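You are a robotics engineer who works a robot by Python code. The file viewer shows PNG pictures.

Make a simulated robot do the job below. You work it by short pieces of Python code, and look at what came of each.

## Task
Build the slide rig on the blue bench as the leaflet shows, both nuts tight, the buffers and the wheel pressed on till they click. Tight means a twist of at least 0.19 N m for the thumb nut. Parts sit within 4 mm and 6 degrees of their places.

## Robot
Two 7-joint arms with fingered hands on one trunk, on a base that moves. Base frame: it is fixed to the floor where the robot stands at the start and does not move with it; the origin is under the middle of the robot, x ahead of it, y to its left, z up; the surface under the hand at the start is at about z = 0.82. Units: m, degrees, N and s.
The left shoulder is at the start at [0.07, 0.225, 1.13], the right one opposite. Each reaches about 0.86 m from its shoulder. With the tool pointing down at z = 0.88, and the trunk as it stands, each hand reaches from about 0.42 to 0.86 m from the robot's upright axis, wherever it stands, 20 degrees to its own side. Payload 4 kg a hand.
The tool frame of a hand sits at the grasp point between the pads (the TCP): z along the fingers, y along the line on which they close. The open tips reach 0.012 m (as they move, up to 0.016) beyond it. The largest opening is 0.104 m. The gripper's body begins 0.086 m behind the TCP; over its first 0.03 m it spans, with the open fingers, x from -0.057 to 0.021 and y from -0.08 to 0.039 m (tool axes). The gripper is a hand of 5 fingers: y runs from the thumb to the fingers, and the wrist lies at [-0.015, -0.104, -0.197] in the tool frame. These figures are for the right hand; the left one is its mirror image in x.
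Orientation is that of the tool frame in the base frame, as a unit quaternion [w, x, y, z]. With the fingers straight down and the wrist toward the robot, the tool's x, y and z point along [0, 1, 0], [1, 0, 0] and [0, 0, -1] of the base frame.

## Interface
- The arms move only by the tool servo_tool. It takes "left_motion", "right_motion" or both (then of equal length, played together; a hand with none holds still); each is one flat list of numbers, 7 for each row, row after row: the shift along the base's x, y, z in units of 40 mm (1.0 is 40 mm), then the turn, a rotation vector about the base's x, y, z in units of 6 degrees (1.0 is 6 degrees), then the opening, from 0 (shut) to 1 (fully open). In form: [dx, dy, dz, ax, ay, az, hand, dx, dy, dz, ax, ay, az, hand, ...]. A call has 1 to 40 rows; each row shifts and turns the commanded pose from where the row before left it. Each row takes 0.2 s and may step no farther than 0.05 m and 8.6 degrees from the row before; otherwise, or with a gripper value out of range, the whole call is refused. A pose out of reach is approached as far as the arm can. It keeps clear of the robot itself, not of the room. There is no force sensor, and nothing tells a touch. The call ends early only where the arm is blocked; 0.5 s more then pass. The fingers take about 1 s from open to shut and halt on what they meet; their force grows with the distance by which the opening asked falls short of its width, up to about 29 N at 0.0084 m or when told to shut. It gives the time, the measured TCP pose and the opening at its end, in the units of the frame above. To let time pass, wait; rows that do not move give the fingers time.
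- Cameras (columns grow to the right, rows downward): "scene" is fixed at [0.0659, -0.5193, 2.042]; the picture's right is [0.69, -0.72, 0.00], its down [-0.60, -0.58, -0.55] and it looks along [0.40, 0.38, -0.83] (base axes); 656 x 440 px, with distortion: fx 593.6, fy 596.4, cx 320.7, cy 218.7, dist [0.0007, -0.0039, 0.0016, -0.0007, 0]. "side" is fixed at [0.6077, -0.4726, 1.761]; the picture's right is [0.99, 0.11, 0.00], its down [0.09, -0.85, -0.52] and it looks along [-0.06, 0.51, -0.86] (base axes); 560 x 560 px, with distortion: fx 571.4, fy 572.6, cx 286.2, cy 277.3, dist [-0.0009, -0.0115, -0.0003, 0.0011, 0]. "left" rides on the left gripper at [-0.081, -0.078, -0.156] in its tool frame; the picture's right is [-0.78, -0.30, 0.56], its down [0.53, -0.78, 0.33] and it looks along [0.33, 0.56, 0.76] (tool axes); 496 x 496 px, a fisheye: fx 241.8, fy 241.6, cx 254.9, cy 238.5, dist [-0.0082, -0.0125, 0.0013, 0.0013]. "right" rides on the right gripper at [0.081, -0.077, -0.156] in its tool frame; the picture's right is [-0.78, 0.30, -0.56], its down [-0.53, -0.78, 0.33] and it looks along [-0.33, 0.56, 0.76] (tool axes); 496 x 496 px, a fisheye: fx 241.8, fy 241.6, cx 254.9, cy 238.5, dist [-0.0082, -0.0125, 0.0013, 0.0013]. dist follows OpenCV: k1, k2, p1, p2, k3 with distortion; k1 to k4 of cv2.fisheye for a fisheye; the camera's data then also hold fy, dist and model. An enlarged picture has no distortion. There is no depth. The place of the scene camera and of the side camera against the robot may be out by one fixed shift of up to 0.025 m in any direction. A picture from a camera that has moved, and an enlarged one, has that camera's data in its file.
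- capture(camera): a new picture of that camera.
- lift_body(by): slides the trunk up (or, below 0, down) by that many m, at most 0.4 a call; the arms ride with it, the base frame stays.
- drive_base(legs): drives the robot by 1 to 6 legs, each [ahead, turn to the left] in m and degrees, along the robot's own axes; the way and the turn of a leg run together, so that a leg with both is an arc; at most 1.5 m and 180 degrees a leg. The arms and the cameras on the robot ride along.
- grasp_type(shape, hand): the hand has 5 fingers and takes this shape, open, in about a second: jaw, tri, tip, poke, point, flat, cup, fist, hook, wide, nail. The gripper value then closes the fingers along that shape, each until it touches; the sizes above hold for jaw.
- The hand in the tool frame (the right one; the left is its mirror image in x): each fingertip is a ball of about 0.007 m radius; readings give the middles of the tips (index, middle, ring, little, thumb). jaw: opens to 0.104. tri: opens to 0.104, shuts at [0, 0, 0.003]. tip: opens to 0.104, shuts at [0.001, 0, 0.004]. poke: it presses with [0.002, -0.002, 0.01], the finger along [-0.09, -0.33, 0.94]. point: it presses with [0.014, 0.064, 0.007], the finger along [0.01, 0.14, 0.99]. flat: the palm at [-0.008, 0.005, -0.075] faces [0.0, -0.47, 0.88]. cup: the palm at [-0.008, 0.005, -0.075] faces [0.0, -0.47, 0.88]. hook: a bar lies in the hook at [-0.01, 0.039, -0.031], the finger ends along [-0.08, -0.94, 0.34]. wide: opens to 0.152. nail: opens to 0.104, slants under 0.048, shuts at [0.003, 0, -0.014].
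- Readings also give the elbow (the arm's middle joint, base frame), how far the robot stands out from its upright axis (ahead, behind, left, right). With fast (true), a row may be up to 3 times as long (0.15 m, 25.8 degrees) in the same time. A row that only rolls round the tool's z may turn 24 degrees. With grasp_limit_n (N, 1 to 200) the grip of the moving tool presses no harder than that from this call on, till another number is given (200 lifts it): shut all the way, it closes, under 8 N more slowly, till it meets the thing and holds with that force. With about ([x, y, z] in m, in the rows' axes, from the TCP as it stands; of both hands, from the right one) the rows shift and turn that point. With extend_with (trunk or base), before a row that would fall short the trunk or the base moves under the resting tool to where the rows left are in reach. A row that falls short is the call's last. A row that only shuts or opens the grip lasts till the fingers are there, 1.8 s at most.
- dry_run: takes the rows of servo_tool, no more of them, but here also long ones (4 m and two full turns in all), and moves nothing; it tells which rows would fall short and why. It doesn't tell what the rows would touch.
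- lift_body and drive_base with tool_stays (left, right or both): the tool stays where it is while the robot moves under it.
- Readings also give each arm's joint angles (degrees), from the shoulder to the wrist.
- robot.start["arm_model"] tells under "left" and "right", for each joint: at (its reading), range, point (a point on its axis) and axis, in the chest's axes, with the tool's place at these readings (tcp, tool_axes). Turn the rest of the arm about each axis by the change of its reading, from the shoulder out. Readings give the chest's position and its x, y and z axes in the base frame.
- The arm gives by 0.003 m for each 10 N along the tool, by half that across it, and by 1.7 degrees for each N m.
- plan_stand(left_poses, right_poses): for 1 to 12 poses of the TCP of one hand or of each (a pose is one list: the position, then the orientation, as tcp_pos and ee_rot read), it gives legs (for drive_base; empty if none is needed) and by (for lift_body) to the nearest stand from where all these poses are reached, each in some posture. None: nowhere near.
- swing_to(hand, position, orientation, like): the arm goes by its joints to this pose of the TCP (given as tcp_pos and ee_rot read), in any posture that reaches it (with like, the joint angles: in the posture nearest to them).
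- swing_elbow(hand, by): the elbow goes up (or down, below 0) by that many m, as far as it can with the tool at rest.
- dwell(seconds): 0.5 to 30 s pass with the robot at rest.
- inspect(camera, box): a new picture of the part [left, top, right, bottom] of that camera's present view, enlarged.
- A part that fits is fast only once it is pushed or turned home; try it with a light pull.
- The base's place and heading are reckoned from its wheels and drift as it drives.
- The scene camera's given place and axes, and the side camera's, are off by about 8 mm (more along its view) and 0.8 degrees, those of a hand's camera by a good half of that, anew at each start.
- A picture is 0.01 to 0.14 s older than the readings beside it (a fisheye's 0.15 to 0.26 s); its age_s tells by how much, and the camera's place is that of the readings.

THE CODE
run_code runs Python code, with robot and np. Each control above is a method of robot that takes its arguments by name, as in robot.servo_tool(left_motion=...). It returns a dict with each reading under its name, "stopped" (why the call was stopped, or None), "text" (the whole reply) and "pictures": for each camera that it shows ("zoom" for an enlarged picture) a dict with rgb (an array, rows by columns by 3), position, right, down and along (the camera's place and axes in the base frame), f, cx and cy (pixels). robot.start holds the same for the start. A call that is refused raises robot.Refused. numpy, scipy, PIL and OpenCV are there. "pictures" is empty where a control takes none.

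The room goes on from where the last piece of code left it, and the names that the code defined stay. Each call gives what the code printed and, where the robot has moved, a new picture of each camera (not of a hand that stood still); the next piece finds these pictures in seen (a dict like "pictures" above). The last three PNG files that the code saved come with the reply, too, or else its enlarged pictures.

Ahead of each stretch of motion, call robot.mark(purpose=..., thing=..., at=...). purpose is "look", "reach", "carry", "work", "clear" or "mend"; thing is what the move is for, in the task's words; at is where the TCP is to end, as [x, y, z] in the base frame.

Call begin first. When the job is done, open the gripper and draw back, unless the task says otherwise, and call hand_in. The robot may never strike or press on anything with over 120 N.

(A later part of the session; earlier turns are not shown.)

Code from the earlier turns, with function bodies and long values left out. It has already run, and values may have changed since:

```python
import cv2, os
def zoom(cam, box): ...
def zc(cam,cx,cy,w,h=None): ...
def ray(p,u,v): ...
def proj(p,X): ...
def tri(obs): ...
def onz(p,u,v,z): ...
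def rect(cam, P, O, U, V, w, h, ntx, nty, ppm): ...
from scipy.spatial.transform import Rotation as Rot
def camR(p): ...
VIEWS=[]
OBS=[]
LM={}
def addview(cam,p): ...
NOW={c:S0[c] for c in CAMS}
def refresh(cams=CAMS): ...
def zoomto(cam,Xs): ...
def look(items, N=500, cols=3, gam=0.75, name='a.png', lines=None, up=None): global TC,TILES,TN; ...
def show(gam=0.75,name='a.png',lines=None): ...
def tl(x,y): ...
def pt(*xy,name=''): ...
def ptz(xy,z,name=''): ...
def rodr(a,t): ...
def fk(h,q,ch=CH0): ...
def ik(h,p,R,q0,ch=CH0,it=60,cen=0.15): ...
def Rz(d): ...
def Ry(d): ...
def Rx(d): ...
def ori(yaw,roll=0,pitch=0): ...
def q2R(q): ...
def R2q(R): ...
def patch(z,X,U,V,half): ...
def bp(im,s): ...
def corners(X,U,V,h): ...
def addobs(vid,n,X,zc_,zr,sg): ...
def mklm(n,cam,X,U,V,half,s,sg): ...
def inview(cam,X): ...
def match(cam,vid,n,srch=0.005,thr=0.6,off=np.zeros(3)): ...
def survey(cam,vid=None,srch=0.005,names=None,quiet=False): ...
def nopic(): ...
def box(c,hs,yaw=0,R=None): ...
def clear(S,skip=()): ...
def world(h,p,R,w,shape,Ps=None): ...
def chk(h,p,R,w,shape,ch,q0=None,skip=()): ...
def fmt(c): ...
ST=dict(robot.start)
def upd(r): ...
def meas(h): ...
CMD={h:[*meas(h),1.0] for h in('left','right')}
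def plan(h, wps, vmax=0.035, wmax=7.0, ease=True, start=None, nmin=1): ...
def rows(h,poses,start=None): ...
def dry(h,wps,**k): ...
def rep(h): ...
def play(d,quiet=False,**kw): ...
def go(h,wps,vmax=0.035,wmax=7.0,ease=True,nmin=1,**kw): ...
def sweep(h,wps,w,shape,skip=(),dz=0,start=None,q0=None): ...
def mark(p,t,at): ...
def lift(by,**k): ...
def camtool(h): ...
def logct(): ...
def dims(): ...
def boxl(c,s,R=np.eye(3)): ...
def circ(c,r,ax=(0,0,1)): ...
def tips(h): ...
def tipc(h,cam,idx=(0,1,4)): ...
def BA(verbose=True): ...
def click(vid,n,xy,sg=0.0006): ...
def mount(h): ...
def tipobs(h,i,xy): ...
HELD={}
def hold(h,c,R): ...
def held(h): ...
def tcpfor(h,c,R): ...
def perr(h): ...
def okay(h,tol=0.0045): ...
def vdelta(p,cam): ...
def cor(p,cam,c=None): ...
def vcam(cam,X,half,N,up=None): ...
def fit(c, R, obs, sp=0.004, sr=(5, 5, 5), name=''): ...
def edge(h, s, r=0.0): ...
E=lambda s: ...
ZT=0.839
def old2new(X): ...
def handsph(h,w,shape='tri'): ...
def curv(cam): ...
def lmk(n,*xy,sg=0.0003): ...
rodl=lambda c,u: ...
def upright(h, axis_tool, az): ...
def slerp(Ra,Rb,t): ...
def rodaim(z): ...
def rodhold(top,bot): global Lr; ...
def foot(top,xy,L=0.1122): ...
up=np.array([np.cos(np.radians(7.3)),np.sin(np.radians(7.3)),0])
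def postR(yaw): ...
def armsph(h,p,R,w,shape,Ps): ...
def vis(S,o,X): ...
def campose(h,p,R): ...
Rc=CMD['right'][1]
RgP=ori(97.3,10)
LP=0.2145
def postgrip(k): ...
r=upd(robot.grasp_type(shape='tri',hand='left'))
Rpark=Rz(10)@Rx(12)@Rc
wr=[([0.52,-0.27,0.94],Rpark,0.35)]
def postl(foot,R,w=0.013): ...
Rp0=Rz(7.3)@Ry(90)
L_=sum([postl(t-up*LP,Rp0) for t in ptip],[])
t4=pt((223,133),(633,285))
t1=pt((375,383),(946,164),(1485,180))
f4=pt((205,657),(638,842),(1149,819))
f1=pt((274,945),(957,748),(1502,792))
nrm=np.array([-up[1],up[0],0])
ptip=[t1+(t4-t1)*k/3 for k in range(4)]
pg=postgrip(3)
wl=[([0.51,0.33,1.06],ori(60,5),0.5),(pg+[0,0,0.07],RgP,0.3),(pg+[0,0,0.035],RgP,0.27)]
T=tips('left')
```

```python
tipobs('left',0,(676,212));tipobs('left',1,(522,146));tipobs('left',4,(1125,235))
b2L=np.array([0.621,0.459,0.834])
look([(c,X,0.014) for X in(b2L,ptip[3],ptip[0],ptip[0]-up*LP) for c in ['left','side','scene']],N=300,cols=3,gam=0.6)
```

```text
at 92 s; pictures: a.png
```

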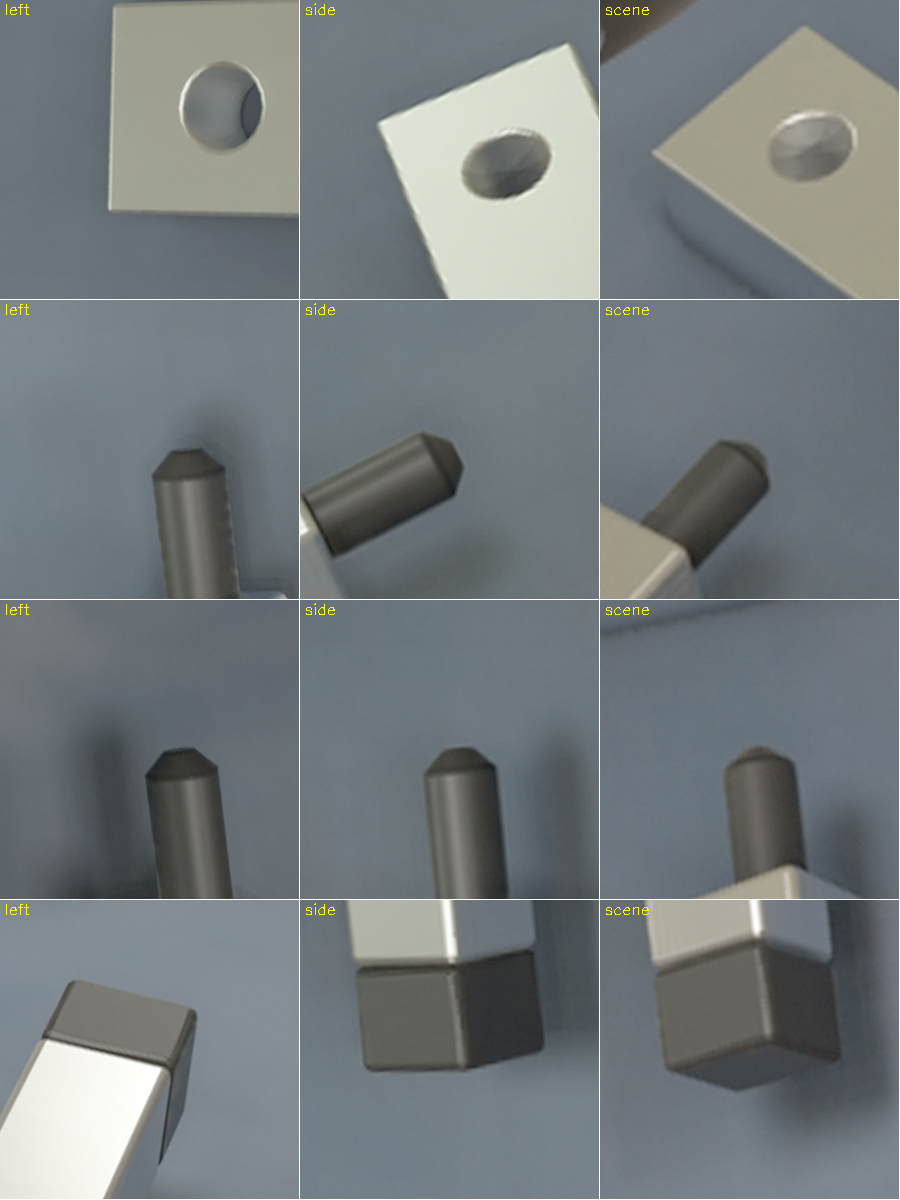

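```python
lmk('b2L',(222,107),(506,164),(813,146));lmk('b2c1',(108,211),(377,123),(652,153));lmk('b2c2',(114,2),(569,42),(805,26))
lmk('t4',(187,453),(459,459),(759,455));lmk('t1',(180,752),(459,749),(758,752));lmk('f1L',(168,1069),(355,965),(654,968));lmk('f1R',(42,1039),(454,965),(760,937))
ob,e=BA();dims();v=VIEWS[curv('left')];print((v['R']@v['d'][:3]*1000).round(1),np.degrees(v['R']@v['d'][3:]).round(2))
for n in['b2L','b2R','t4','t1','f1L','f1R']: print(n,LM[n]['X'])
print([(o[1],o[0],round(x,1)) for o,x in zip(ob,e) if x>0.45])
nopic()
```

```text
obs 368 med 0.09 >1mm: [(3, 'rodS', np.float64(1.2)), (24, 'W1', np.float64(1.1)), (24, 'W5', np.float64(1.7))]
left [-1.7  0.  -3.2] [ 0.03  0.22 -0.32] sd [0.5 0.6 0.6] | right [0.4 4.5 9.4] [-0.22  0.35  0.19] sd [0.4 0.4 0.5] | sFR [ 0.5806 -0.1194  0.868 ] sd [0.6 0.5 1.2]
board 0.3001 0.3003 0.2793 0.2799 sock 0.2243 0.2123 z [np.float64(0.8396), np.float64(0.8397), np.float64(0.8393), np.float64(0.839)] c [ 0.4768 -0.0046  0.8394]
[0.1 0.6 0.5] [ 0.11  0.1  -0.06]
b2L [0.6252 0.453  0.834 ]
b2R [0.6195 0.2416 0.8327]
t4 [0.5741 0.4311 0.8389]
t1 [0.5889 0.3123 0.8388]
f1L [0.3844 0.293  0.8445]
f1R [0.3859 0.2813 0.8444]
[('nutA', 0, np.float64(0.6)), ('nutA', 1, np.float64(0.9)), ('nutA', 2, np.float64(0.7)), ('nutA', 3, np.float64(0.6)), ('nutB', 0, np.float64(0.6)), ('b1L', 2, np.float64(0.6)), ('plF', 0, np.float64(0.6)), ('plF', 3, np.float64(0.5)), ('rodS', 3, np.float64(1.2)), ('buf1', 0, np.float64(0.7)), ('buf1', 1, np.float64(1.0)), ('buf1', 3, np.float64(0.5)), ('sNL', 0, np.float64(0.5)), ('tip44', 7, np.float64(0.5)), ('tip45', 8, np.float64(0.5)), ('tip46', 9, np.float64(0.5)), ('nutA', 6, np.float64(0.6)), ('W5', 10, np.float64(0.5)), ('W2', 14, np.float64(0.5)), ('W1', 24, np.float64(1.1)), ('W5',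 24, np.float64(1.7))]
at 92 s; pictures: n.png
```

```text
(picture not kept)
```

```python
def truetcp(h):
    tm,Rm=mount(h);d=vdelta(NOW[h],h);Rc_=camR(NOW[h]);R=Rc_@Rot.from_rotvec(d[3:]).as_matrix()@Rm.T
    return NOW[h]['position']+Rc_@d[:3]-R@tm,R
def toff(h):
    o=truetcp(h)[0]-CMD[h][0];print(h,'true-cmd',(o*1000).round(1),'read-cmd',(perr(h)*1000).round(1));return o
up=Rz(7.03)[:,0];Rp0=Rz(7.03)@Ry(90);RgP=ori(97.03,10);LP=0.2142
ptip=[LM['t1']['X']+(LM['t4']['X']-LM['t1']['X'])*k/3 for k in range(4)]
for t in ptip: t[2]=0.8386
o=toff('left');toff('right');OFF={'left':o}
pg=postgrip(3)-o
go('left',[(pg+[0,0,0.02],RgP,0.25),(pg,RgP,0.25)],vmax=0.012);okay('left')
go('left',[(None,None,0.04)]);print(ST['left_fingertips'])
hold('left',ptip[3]-up*LP,Rp0)
mark('carry','post',[0.58,-0.12,0.98])
go('left',[(pg+[0,0,0.035],None,None)],vmax=0.012);print(ST['left_fingertips'])
refresh();c,R=held('left')
look([(cm,X,0.02) for X in(c,c+R[:,2]*0.205) for cm in['left','side','scene']],N=350,lines=postl(c,R,0.012))
```

```text
left true-cmd [-1.6  3.3  0.9] read-cmd [-1.8  1.3  0. ]
right true-cmd [-0.5 -0.7  1.6] read-cmd [-0.5 -0.5  1.7]
t=93.6 left tcp [0.4997 0.4186 0.8425] err mm [-0.4  0.2  1.5] rot [-0.1 -0.2 -0.2] w 0.027 q [  76   50 -104   82   63  -97  132] chest z 1.2313
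t=94.9 left tcp [0.4997 0.419  0.842 ] err mm [-0.4  0.6  1. ] rot [-0.1 -0.2 -0.2] w 0.0134 q [  76   50 -104   82   63  -97  132] chest z 1.2313
[[-0.0089, 0.0128, 0.0034], [0.0118, 0.0123, 0.0033], [0.0254, -0.0067, -0.0598], [0.0358, -0.0082, -0.0664], [-0.0008, -0.0091, 0.001]]
t=96.4 left tcp [0.4995 0.4201 0.8764] err mm [-0.6  1.7  0.4] rot [-0.1 -0.2 -0.2] w 0.0125 q [  79   52 -102   86   64 -101  131] chest z 1.2313
[[-0.0088, 0.0115, 0.0025], [0.0118, 0.0123, 0.0033], [0.0253, -0.0043, -0.0652], [0.0371, -0.0056, -0.0712], [-0.0008, -0.0091, 0.001]]
at 96 s; pictures: scene, left, side, a.png
```

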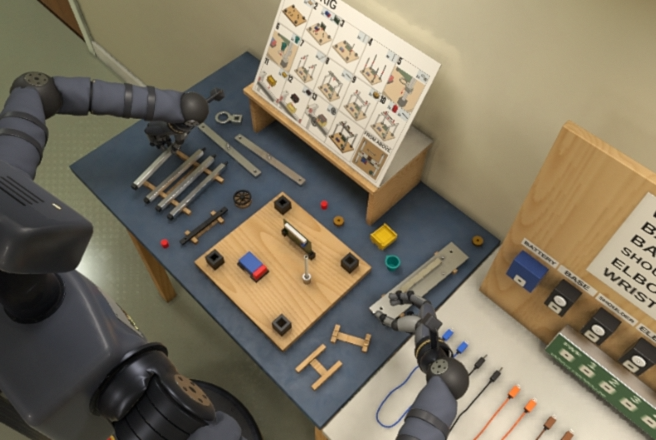

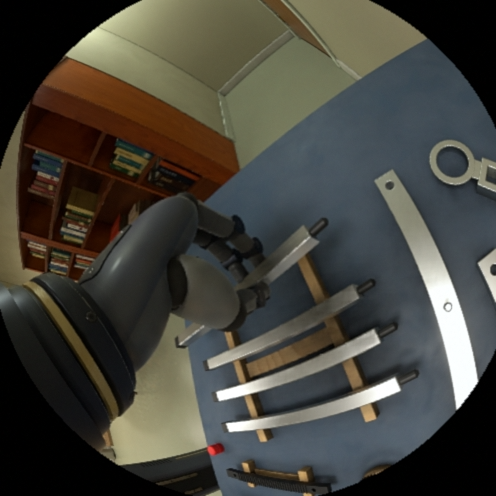

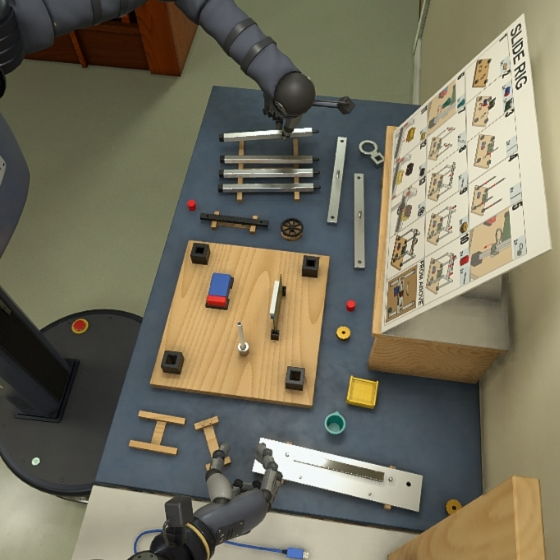

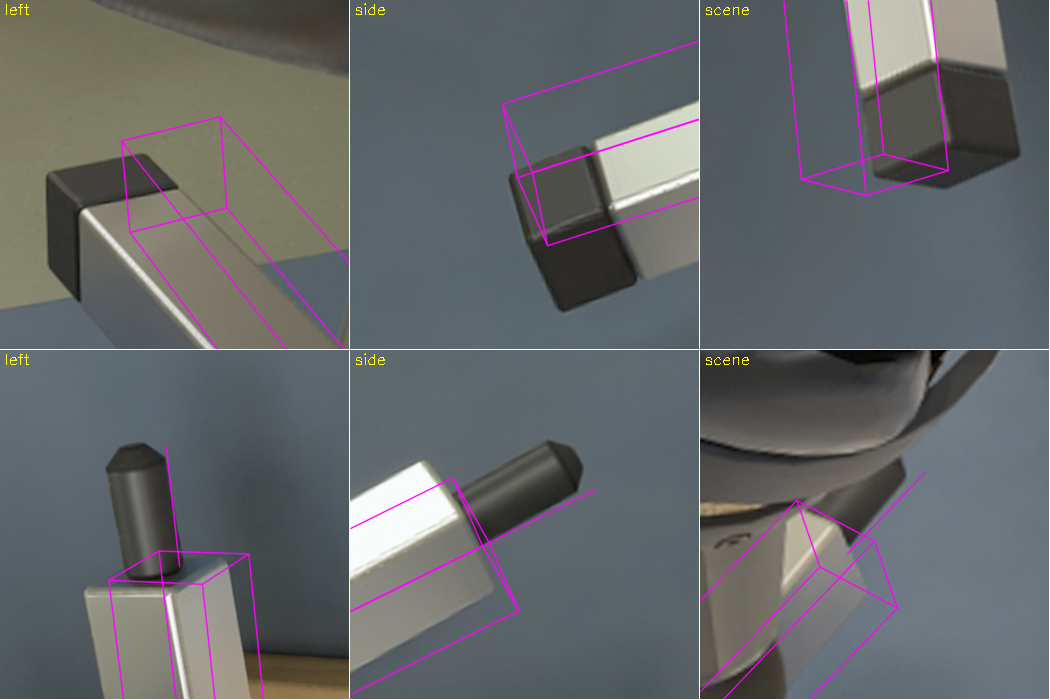

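```python
h_=0.0058;zb=0.009
c1,R1=fit(c,R,[((135,449),(0,0,LP)),((577,461),(0,0,LP)),((597,139),(-h_,h_,zb)),((612,208),(-h_,-h_,zb)),((643,281),(h_,-h_,zb)),((862,92),(-h_,h_,zb)),((936,59),(-h_,-h_,zb)),((1005,69),(h_,-h_,zb)),((84,208),(-h_,-h_,zb)),((180,190),(-h_,h_,zb))],sp=0.01,sr=(10,10,10))
hold('left',c1,R1);SK={n:LM[n]['X'].copy() for n in['sFL','sFR','sNL','sNR']};print(SK)
RPV=Rz(-91.47)
def postpath(n,viax):
    s=SK[n];p1,Rt=tcpfor('left',[s[0],s[1],0.88],RPV);R0_=CMD['left'][1];p0=CMD['left'][0]
    return [(p0+[0.005,-0.01,0.06],slerp(R0_,Rt,0.08),None),([0.5*(p0[0]+viax),0.5*(p0[1]+0.2),1.05],slerp(R0_,Rt,0.55),None),([viax,max(0.12,s[1]+0.05),1.105],Rt,None),(p1+[0,0.004,0.085],Rt,None),(p1,Rt,None)]
def sweepheld(h,wps,pts,skip=()):
    w=(9,)
    for i,(p,R,g) in enumerate(plan(h,wps,0.01,4,False)):
        S=np.array(pts,float);S[:,:3]=(S[:,:3]@HELD[h][1].T+HELD[h][0])@R.T+p;c=clear(S,skip)
        if c[0]<w[0]: w=(round(c[0],4),c[1],c[2],i)
    print('held clear',w)
PP=[(0,0,z,0.009) for z in np.linspace(0.005,0.21,15)]
wp=postpath('sFR',0.57);print(CMD['left'][1].T@wp[-1][1] if 0 else wp[-1]);sweep('left',wp,0.012,'tri');sweepheld('left',wp,PP);dry('left',wp+[(wp[-1][0]-[0,0,0.04],None,None)]);nopic()
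```

```text
fit [0.3631 0.396  0.8716] shift [ 1.5 -8.8 -2. ] rot [-4.6 -1.8  3.2] sd [0.1 0.2 0.2] [1.3 0.3 0.2] res [-0.   0.2  0.1  0.6 -0.1 -0.1 -0.6 -0.4 -0.3 -0.1 -0.   0.   0.1  0.2  0.1  0.2 -0.2 -0.1  0.1 -0.1 -0.1 -0.2  0.  -0.  -0.   0.2  0.1 -0.1  0.3  0.2]
{'sFL': array([0.5857, 0.1049, 0.8679]), 'sFR': array([ 0.5806, -0.1194,  0.868 ]), 'sNL': array([0.3735, 0.1104, 0.8673]), 'sNR': array([ 0.3676, -0.1139,  0.8666])}
(array([ 0.5782, -0.1177,  1.0189]), array([[ 0.044 ,  0.9967,  0.0676],
       [ 0.1951,  0.0578, -0.9791],
       [-0.9798,  0.0563, -0.192 ]]), None)
sweep left clear (0.0702, 'pcb', 25, 25) margin 17 err 0.0 q [ 33.  15. -47.  95.  33. -23.  82.]
held clear (0.009, 'sFR', 0, 73)
13 every row is in reach
left fingertips at the last pose, as now bent (base frame): [[0.589, -0.121, 0.989], [0.59, -0.117, 0.969], [0.57, -0.049, 0.968], [0.569, -0.041, 0.957], [0.568, -0.119, 0.98]]
at 96 s; pictures: scene, side, n.png
```

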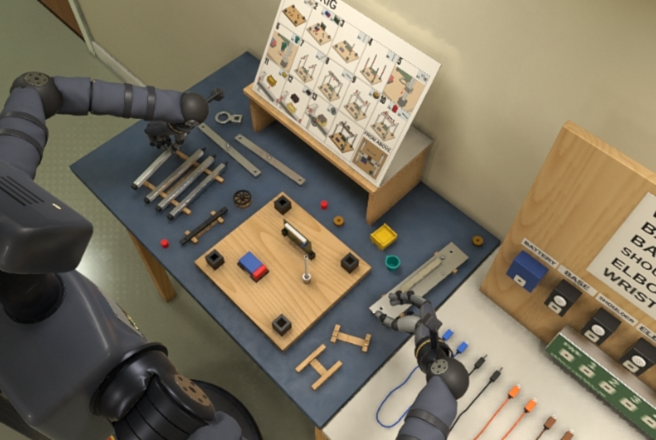

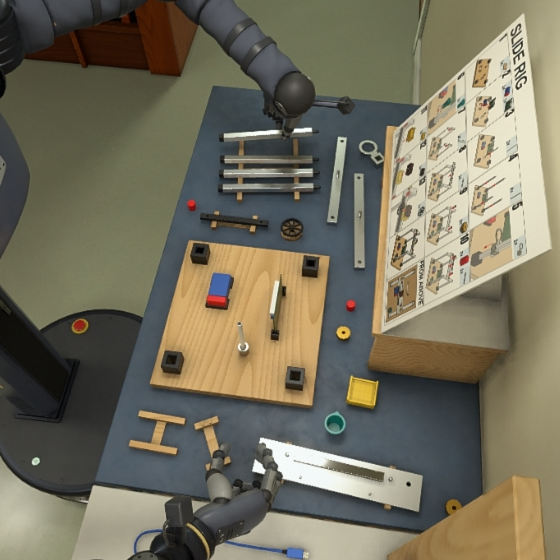

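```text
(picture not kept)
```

```python
mark('carry','post',wp[-1][0]-[0,0,0.04])
go('left',wp,vmax=0.035,wmax=7)
def sockl(n): return boxl(SK[n]-[0,0,0.014],[0.03,0.03,0.028],Rz(-1.47))[1:2]
def postlook(n,half=0.02):
    refresh();c,R=held('left');print(ST['left_fingertips'])
    look([(cm,SK[n]+[0,0,0.012],half+0.005) for cm in['right','side','scene']]+[(cm,c+R[:,2]*0.205,half) for cm in['right','side','scene']],N=450,lines=postl(c,R,0.012)[:2]+sockl(n),gam=0.6,up=np.array([0,0,1.]))
postlook('sFR');logct();survey('left',quiet=True);ob,e=BA();o=toff('left')
```

```text
t=102.7 left tcp [ 0.5797 -0.1186  1.0187] err mm [ 1.5 -0.9 -0.2] rot [ 0.  -0.1 -0.1] w 0.0127 q [ 40  20 -58  95  20 -19 104] chest z 1.2289
[[-0.0073, 0.0142, 0.0034], [0.0093, 0.0106, 0.0017], [0.0253, -0.0043, -0.0652], [0.0371, -0.0056, -0.0712], [0.0001, -0.0093, 0.0014]]
left 29 matched 5 
obs 373 med 0.09 >1mm: [(3, 'rodS', np.float64(1.2)), (24, 'W1', np.float64(1.1)), (24, 'W5', np.float64(1.7))]
left [-1.6  0.1 -3.3] [ 0.04  0.21 -0.32] sd [0.5 0.5 0.5] | right [0.4 4.5 9.4] [-0.22  0.34  0.19] sd [0.4 0.3 0.4] | sFR [ 0.5807 -0.1194  0.8679] sd [0.6 0.5 1.2]
left true-cmd [ 1.5 -2.   1.9] read-cmd [ 1.5 -0.9 -0.2]
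at 103 s; pictures: scene, left, side, a.png
```

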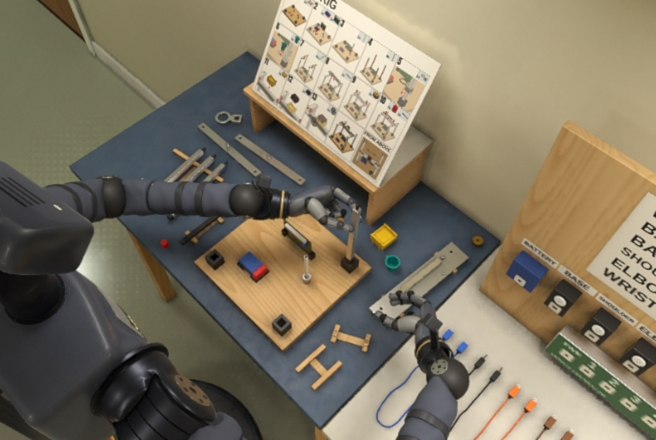

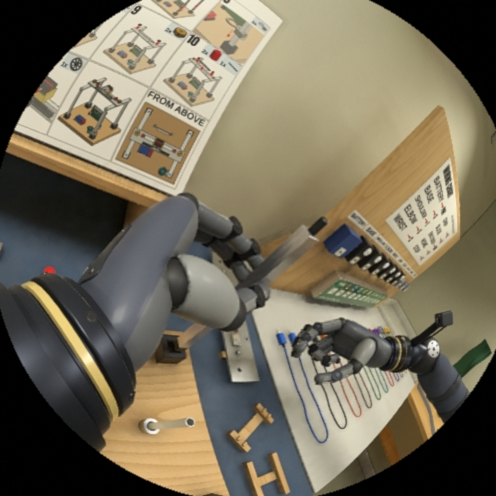

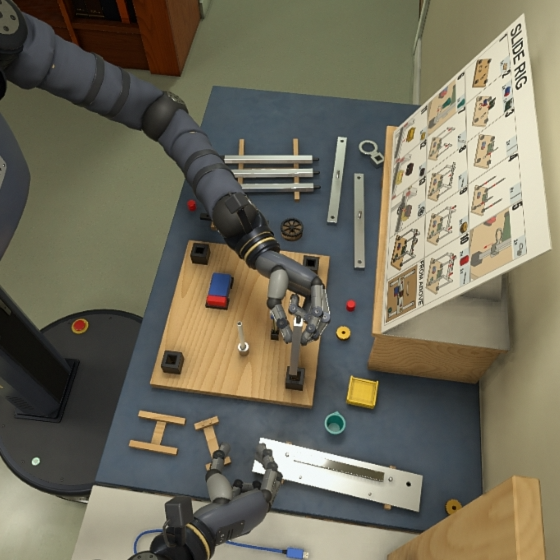

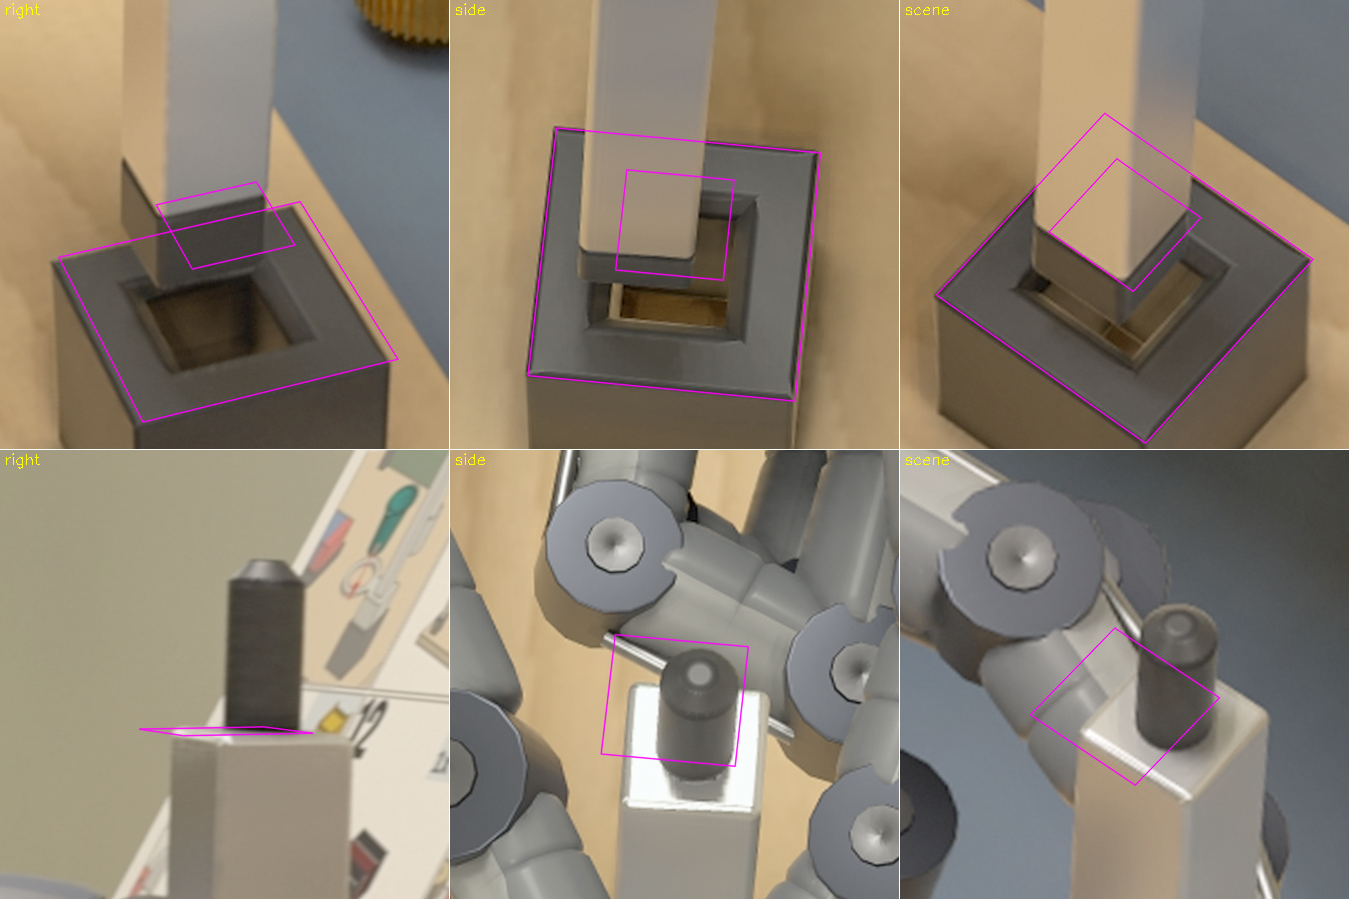

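```python
def fitpost(nl,nr,fr,tip,**k):
    # clicks on the foot cap's upper edge: corners (-x,+y), (-x,-y), (+x,-y); tip centre
    h=0.0057;ob=[(p,(-h,-h,zb)) for p in nl]+[(p,(h,-h,zb)) for p in nr]+[(p,(h,h,zb)) for p in fr]+[(p,(0,0,LP)) for p in tip]
    c,R=held('left');c1,R1=fit(c,R,ob,sp=0.01,sr=(8,8,8));hold('left',c1,R1);return c1,R1
def wsurvey(cam):
    v=curv(cam)
    if not any(o[0]==v for o in OBS): survey(cam,v,quiet=True,names=[n for n in LM if n[0]=='W' or n in('L5','L7','L8','L10','L11','L12')]);BA(False)
def postlook(n,half=0.02,dz=0.012):
    refresh();wsurvey('right');c,R=held('left')
    look([(cm,SK[n]+[0,0,dz],half+0.003) for cm in['right','side','scene']]+[(cm,c+R[:,2]*0.207,half*0.8) for cm in['right','side','scene']],N=400,lines=postl(c,R,0.012)[:2]+sockl(n),gam=0.6,up=np.array([0,0,1.]))
fitpost([(130,155),(1035,222)],[(169,213),(580,247),(1125,284)],[(274,188),(696,257),(1189,209)],[(274,558),(699,675),(1179,627)])
def postaim(n,z): return tcpfor('left',[SK[n][0],SK[n][1],z],RPV)
p1,Rt=postaim('sFR',0.8700)
go('left',[(p1,Rt,None)],vmax=0.004,wmax=1);postlook('sFR',0.018,0.005)
```

```text
fit [ 0.5766 -0.1209  0.8807] shift [-4.1 -1.5  0.7] rot [0.9 1.7 2.5] sd [0.1 0.2 0.2] [0.1 0.1 1. ] res [ 0.   0.2  0.2  0.5 -0.7 -0.  -0.1 -0.1 -0.1  0.5 -0.2 -0.1  0.7  0.3  0.4 -0.8  0.1 -0.3 -0.9  0.   0.   0.2  0.3  0.2 -0.4  0.2 -0.6 -0.2 -0.   0.   0.5
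 -0.1  0.2]
t=104.1 left tcp [ 0.5767 -0.1136  1.0093] err mm [-1.6  0.4  1.1] rot [-0.   0.1  0. ] w 0.0125 q [ 41  21 -60  92  22 -12 103] chest z 1.2289
right 30 matched 12
at 104 s; pictures: scene, left, side, a.png
```

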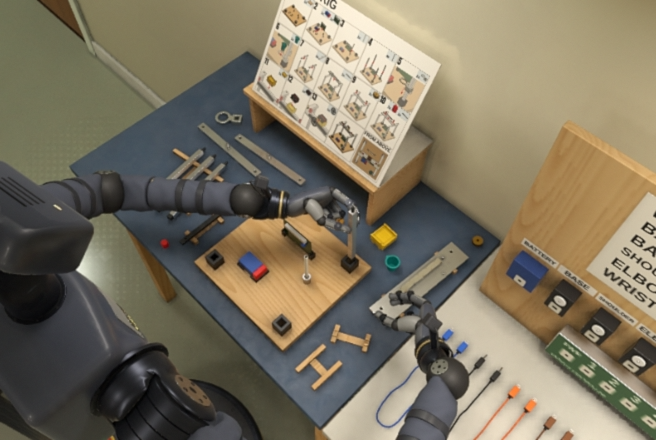

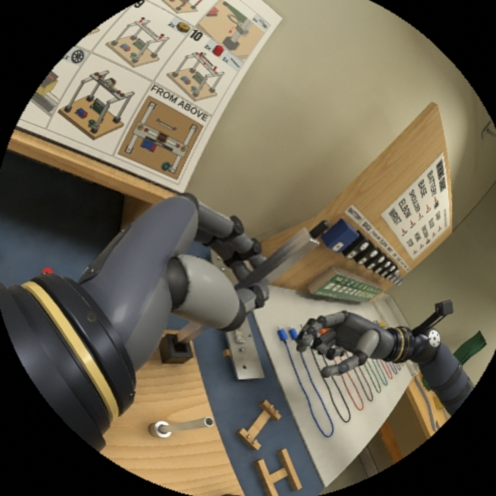

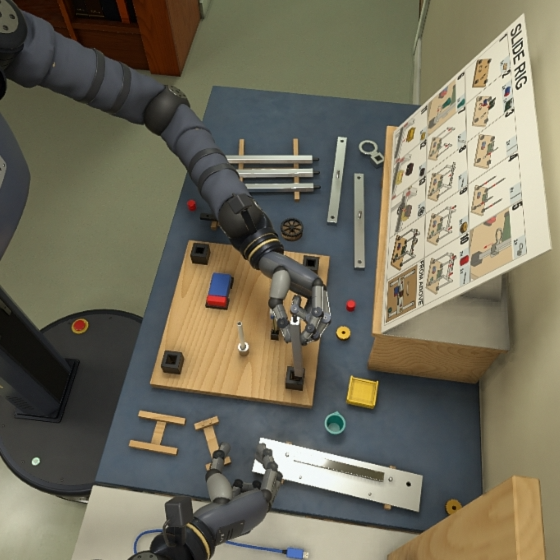

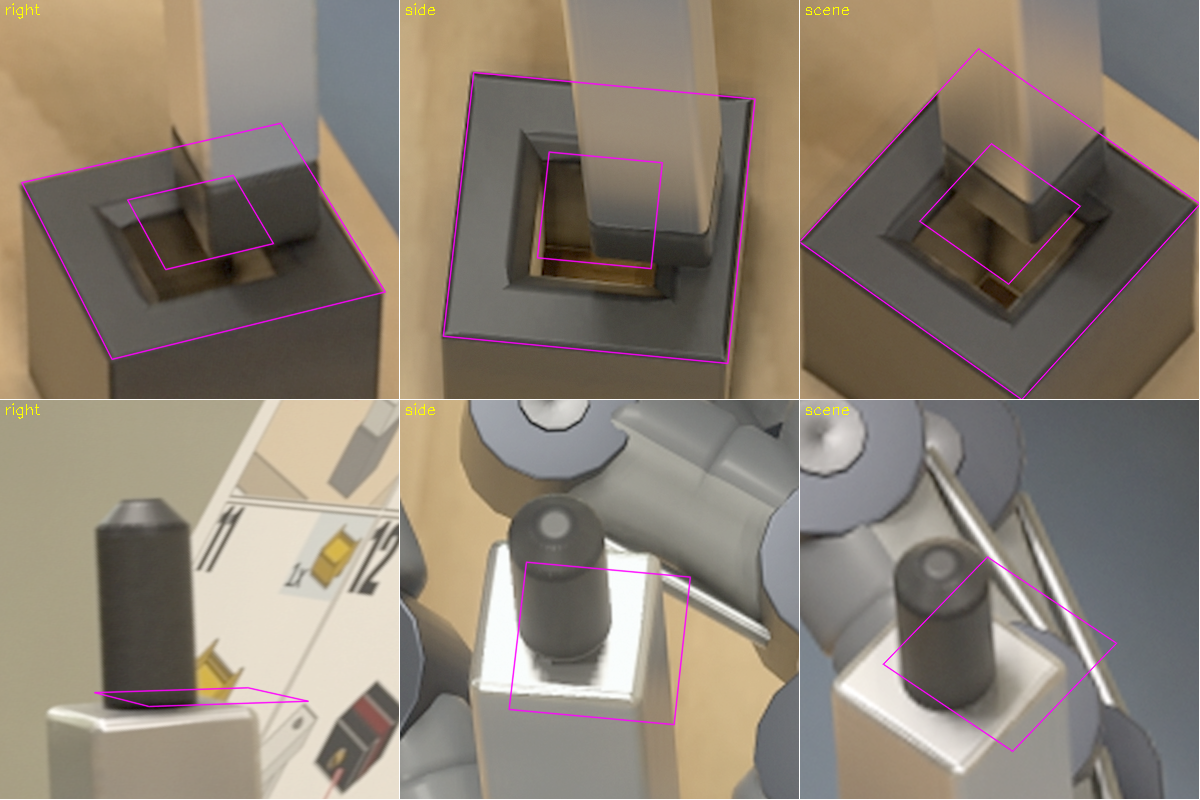

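```python
def track(cam,X,half,ref=None,N=300):
    t=vcam(cam,X,half,N,np.array([0,0,1.]));g=bp(t['rgb'].astype(np.float32).mean(2),(1,6))
    if ref is None: return g[N//3:2*N//3,N//3:2*N//3]
    C=cv2.matchTemplate(g,ref,cv2.TM_CCOEFF_NORMED);j,i=np.unravel_index(C.argmax(),C.shape);return ((np.array([i,j])-N//3)*2*half/N*1000).round(2),round(float(C.max()),2)
Xt=np.array([0.578,-0.119,1.082]);ref=track('side',Xt,0.015)
for i in range(4):
    r=upd(robot.dwell(seconds=0.5));print(ST['time'],track('side',Xt,0.015,ref),np.array(ST['left_fingertips'])[[0,1,4],1],ST['left_tcp_pos'])
nopic()
```

```text
104.6 (array([-0.1,  0.3]), 0.98) [ 0.0121  0.0117 -0.0088] [0.5767, -0.1137, 1.0094]
105.1 (array([-0.2,  0.4]), 0.98) [ 0.0121  0.0117 -0.0088] [0.5766, -0.1138, 1.0094]
105.6 (array([-0.2,  0.4]), 0.98) [ 0.0121  0.0117 -0.0088] [0.5766, -0.1138, 1.0094]
106.2 (array([-0.1,  0.4]), 0.98) [ 0.0121  0.0117 -0.0088] [0.5767, -0.1138, 1.0094]
at 106 s; pictures: scene, side, n.png
```

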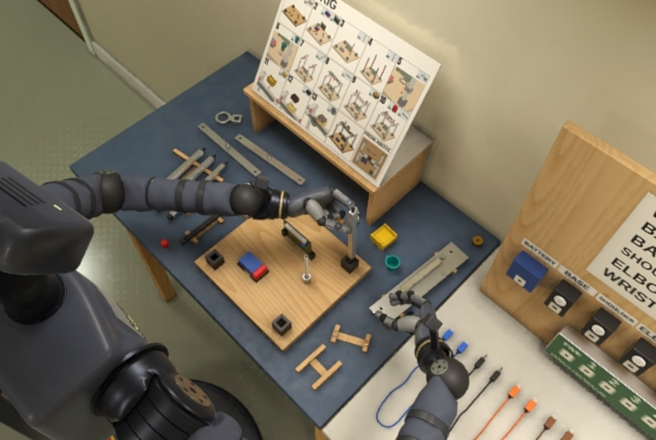

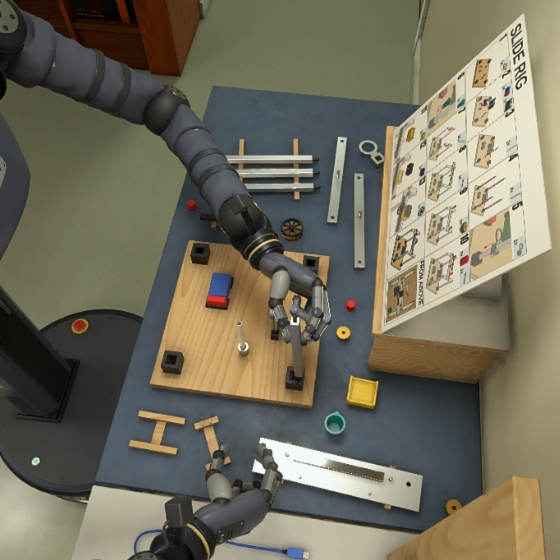

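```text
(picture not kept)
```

```python
fitpost([(173,125),(944,142)],[(209,186),(591,222),(1028,205)],[(317,160),(711,232),(1103,128)],[(141,502),(554,524),(938,566)])
p1,Rt=postaim('sFR',0.8695)
go('left',[(p1,Rt,None)],vmax=0.003,wmax=0.7);postlook('sFR',0.018,0.005)
```

```text
fit [ 0.5864 -0.1185  0.8695] shift [ 5.8  0.9 -0.5] rot [-0.5 -2.5 -0.3] sd [0.1 0.2 0.2] [0.1 0.1 0.9] res [ 0.2  0.   0.1  0.2 -0.3  0.   0.2 -0.2 -0.1  0.1  0.   0.   0.5 -0.1  0.2 -0.2  0.1 -0.  -1.1  0.   0.   0.   0.4  0.1 -0.1  0.  -0.5 -0.1  0.   0.   0.2
 -0.1  0.1]
t=107.8 left tcp [ 0.5776 -0.1151  1.0105] err mm [-1.   0.9  2.1] rot [-0.  -0.3 -0.2] w 0.0124 q [ 42  22 -61  93  24 -14 104] chest z 1.229
right 31 matched 13
at 108 s; pictures: scene, side, a.png
```

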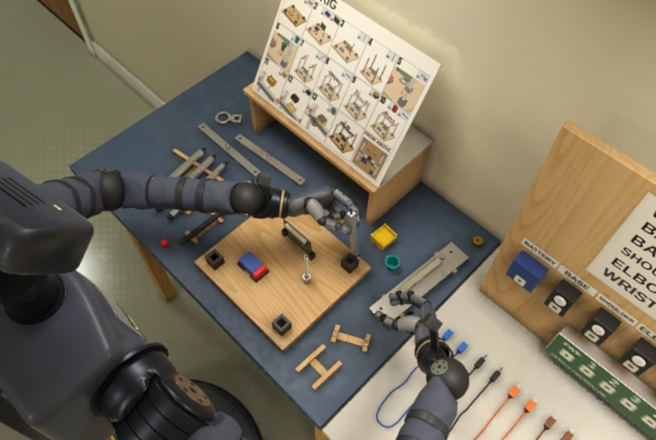

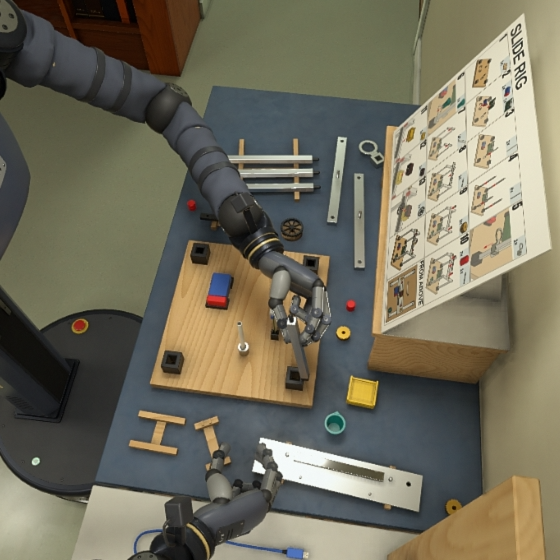

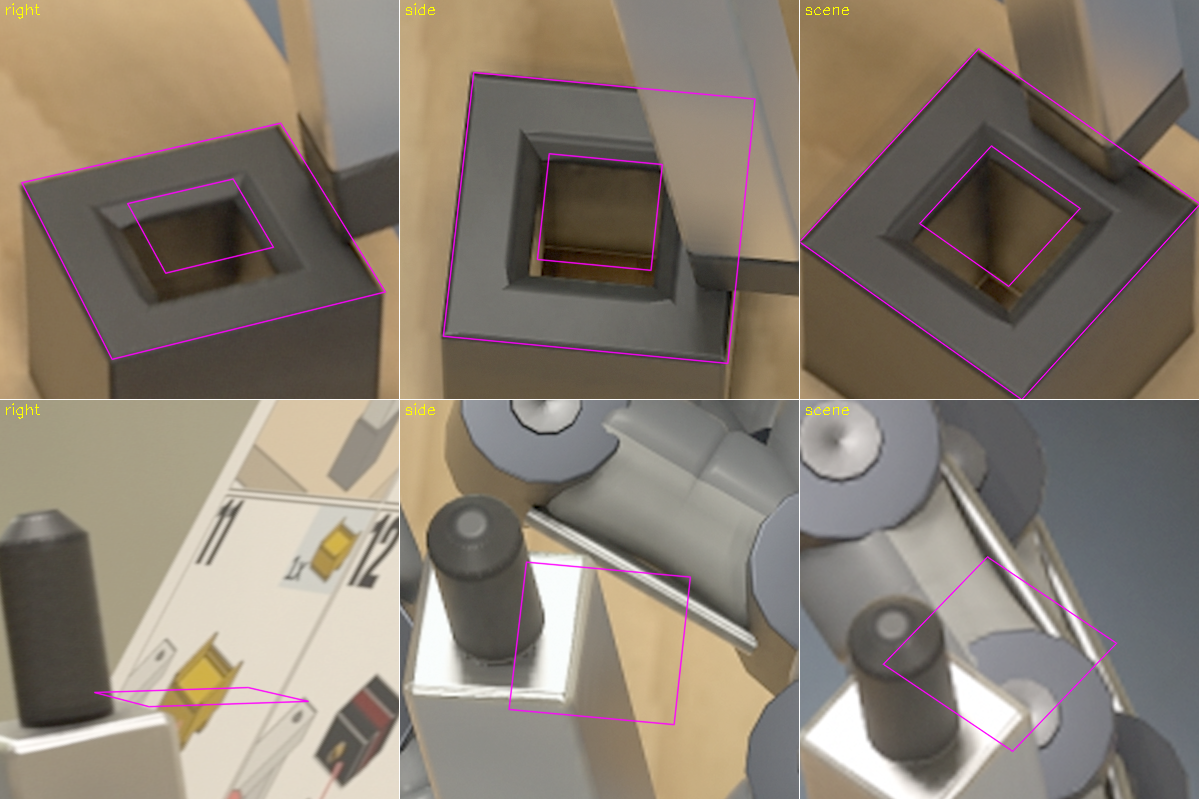

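```python
fitpost([(298,114),(1026,92)],[(335,173),(690,253),(1108,150)],[(1183,70)],[(42,513),(471,523),(891,626)])
p1,Rt=postaim('sFR',0.8710)
go('left',[(p1,Rt,None)],vmax=0.003,wmax=1.5,grasp_limit_n=7);print(ST['left_fingertips']);postlook('sFR',0.022,0.005)
```

```text
fit [ 0.5982 -0.1218  0.8701] shift [17.5 -2.4  0.6] rot [-1.2 -7.4 -2.5] sd [0.2 0.2 0.2] [0.1 0.1 1.1] res [-1.4  0.5 -0.1  1.2 -0.2  0.5 -1.6  0.3 -0.5  0.3 -0.2 -0.1  0.9 -0.4  0.3  0.5 -0.1  0.2  0.9 -0.3 -0.3 -0.6  0.1  0.1 -0.3  0.2 -0.1]
t=109.6 left tcp [ 0.5792 -0.1172  1.0113] err mm [ 0.3 -0.3  0.5] rot [ 0.1 -0.2 -0.1] w 0.0146 q [ 42  21 -59  95  26 -25 107] chest z 1.2289
[[-0.0085, 0.0131, 0.0044], [0.0099, 0.012, 0.0015], [0.0253, -0.0043, -0.0652], [0.0371, -0.0056, -0.0712], [-0.0005, -0.0111, 0.0011]]
right 32 matched 11
at 110 s; pictures: scene, left, side, a.png
```

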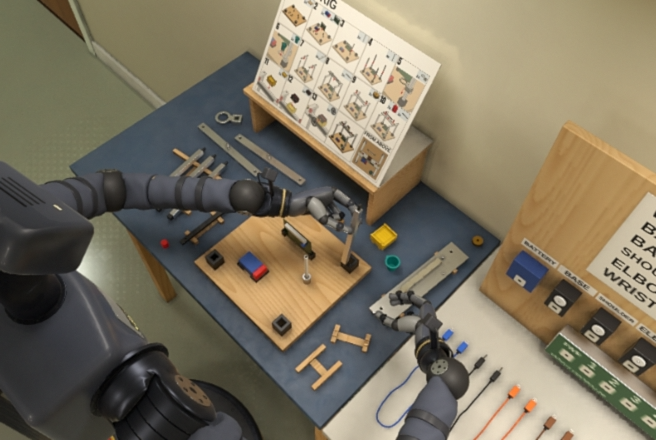

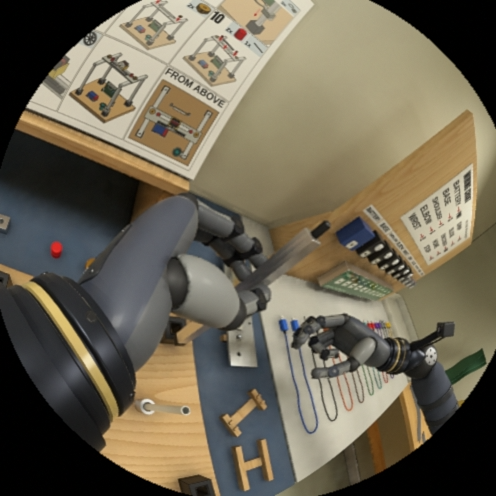

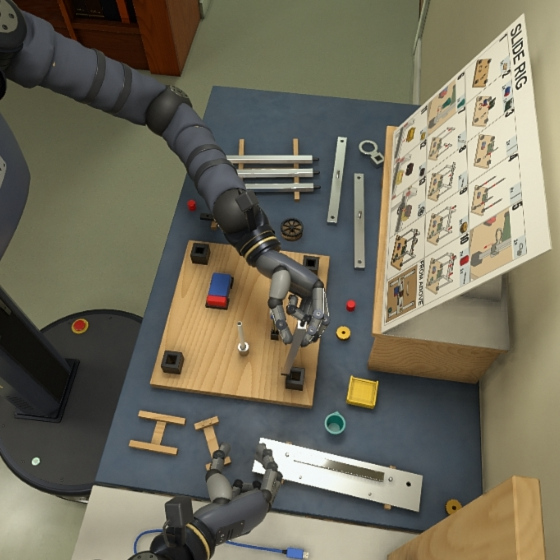

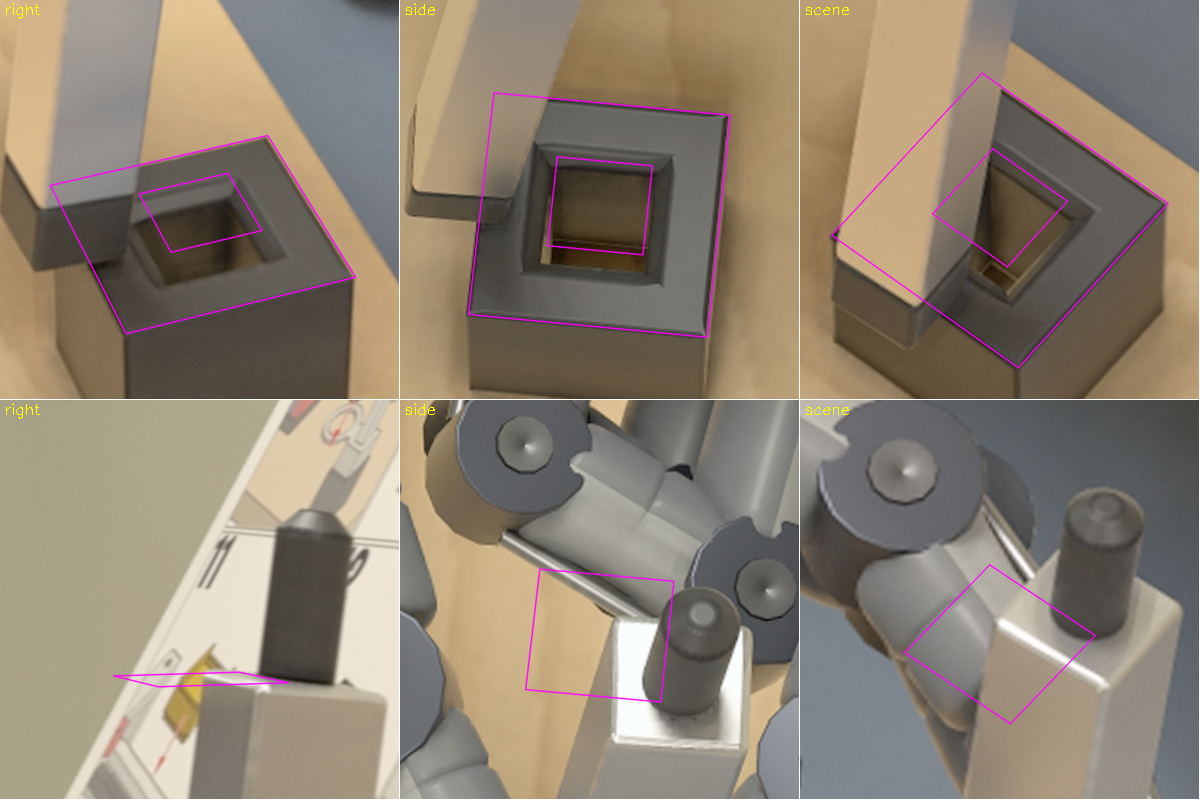

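```python
fitpost([(7,154),(837,254)],[(40,210),(412,187),(917,307)],[(137,194),(512,198),(972,255)],[(314,512),(702,613),(1104,508)])
p1,Rt=postaim('sFR',0.8700)
go('left',[(p1,Rt,None)],vmax=0.003,wmax=1.5);print(ST['left_fingertips']);postlook('sFR',0.022,0.005)
```

```text
fit [ 0.5629 -0.1175  0.8725] shift [-17.8   1.9   1.5] rot [1.7 7.2 1.5] sd [0.1 0.2 0.2] [0.1 0.1 1. ] res [ 0.3  0.4  0.6  0.2 -0.8 -0.2 -0.   0.4  0.4  0.7 -0.4 -0.2 -0.1  0.  -0.  -1.   0.5  0.1 -0.4 -0.5 -0.2  0.5  0.4  0.4  0.1 -0.1 -0.8  0.  -0.  -0.  -0.2
  0.1 -0.1]
t=111.2 left tcp [ 0.5786 -0.1149  1.0085] err mm [-0.6 -0.1 -0.6] rot [-0.1  0.   0.1] w 0.0147 q [ 40  20 -59  93  23 -16 104] chest z 1.2289
[[-0.0085, 0.0131, 0.0044], [0.0099, 0.012, 0.0015], [0.0253, -0.0043, -0.0652], [0.0371, -0.0056, -0.0712], [-0.0005, -0.0111, 0.0011]]
right 33 matched 12
at 111 s; pictures: scene, left, side, a.png
```

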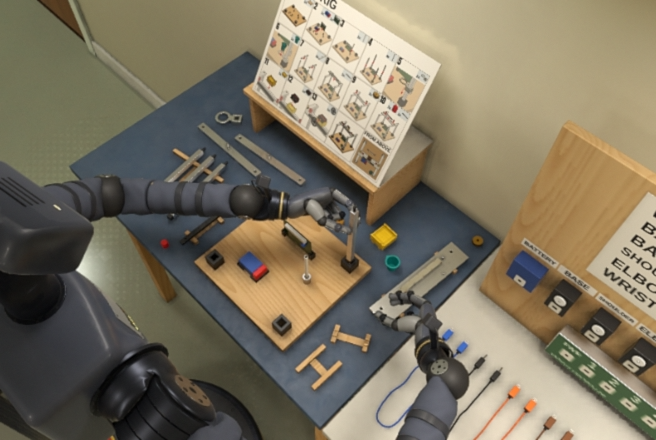

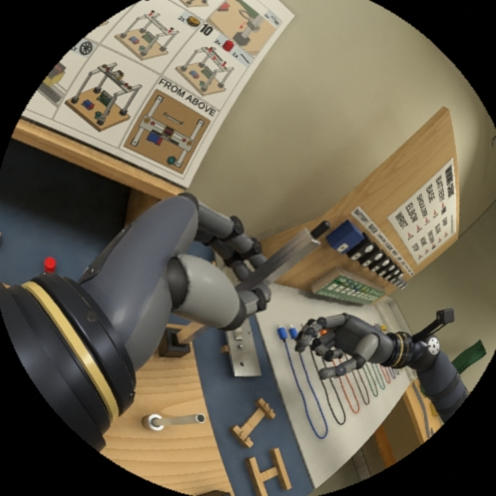

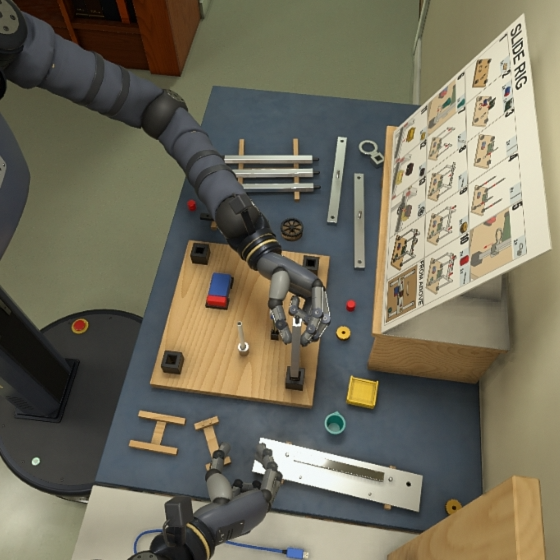

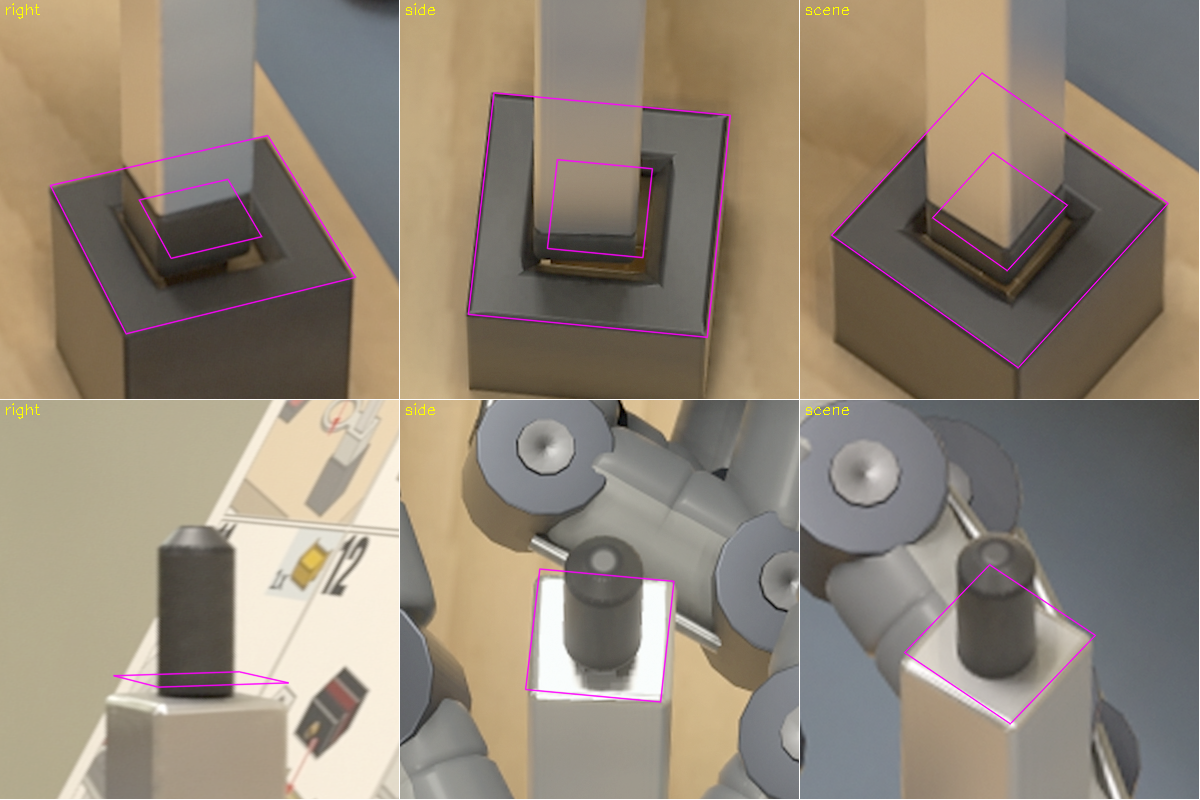

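```python
c1,R1=fitpost([(124,162),(928,199)],[(160,215),(534,233),(1009,249)],[(252,192),(637,234),(1063,195)],[(197,528),(603,561),(993,552)])
hold('left',c1,Rz(1.0)@R1)
p1,Rt=postaim('sFR',c1[2]);p2,_=postaim('sFR',0.856);p3,_=postaim('sFR',ZT-0.0005)
go('left',[(p1,Rt,None),(p2,Rt,None)],vmax=0.003,wmax=2,ease=False);okay('left',0.0045)
postlook('sFR',0.022,0.005)
```

```text
fit [ 0.5788 -0.1204  0.8689] shift [-1.9 -1.  -1.1] rot [-0.5  0.6  2.5] sd [0.1 0.2 0.2] [0.1 0.1 1. ] res [ 0.6 -0.1  0.1  0.  -0.7 -0.2  0.4 -0.1 -0.   0.2  0.3  0.1 -0.3  0.2 -0.1 -0.3  0.1 -0.1 -1.1 -0.4 -0.1  0.6  0.8  0.5  0.1 -0.1 -0.2  0.   0.1  0.1 -0.1
 -0.1 -0.1]
t=112.9 left tcp [ 0.5815 -0.1153  0.9951] err mm [ 1.5 -0.3 -1.1] rot [0.2 0.  0.1] w 0.0147 q [ 45  23 -66  89  28 -10 102] chest z 1.2289
at 113 s; pictures: scene, left, side, a.png
```

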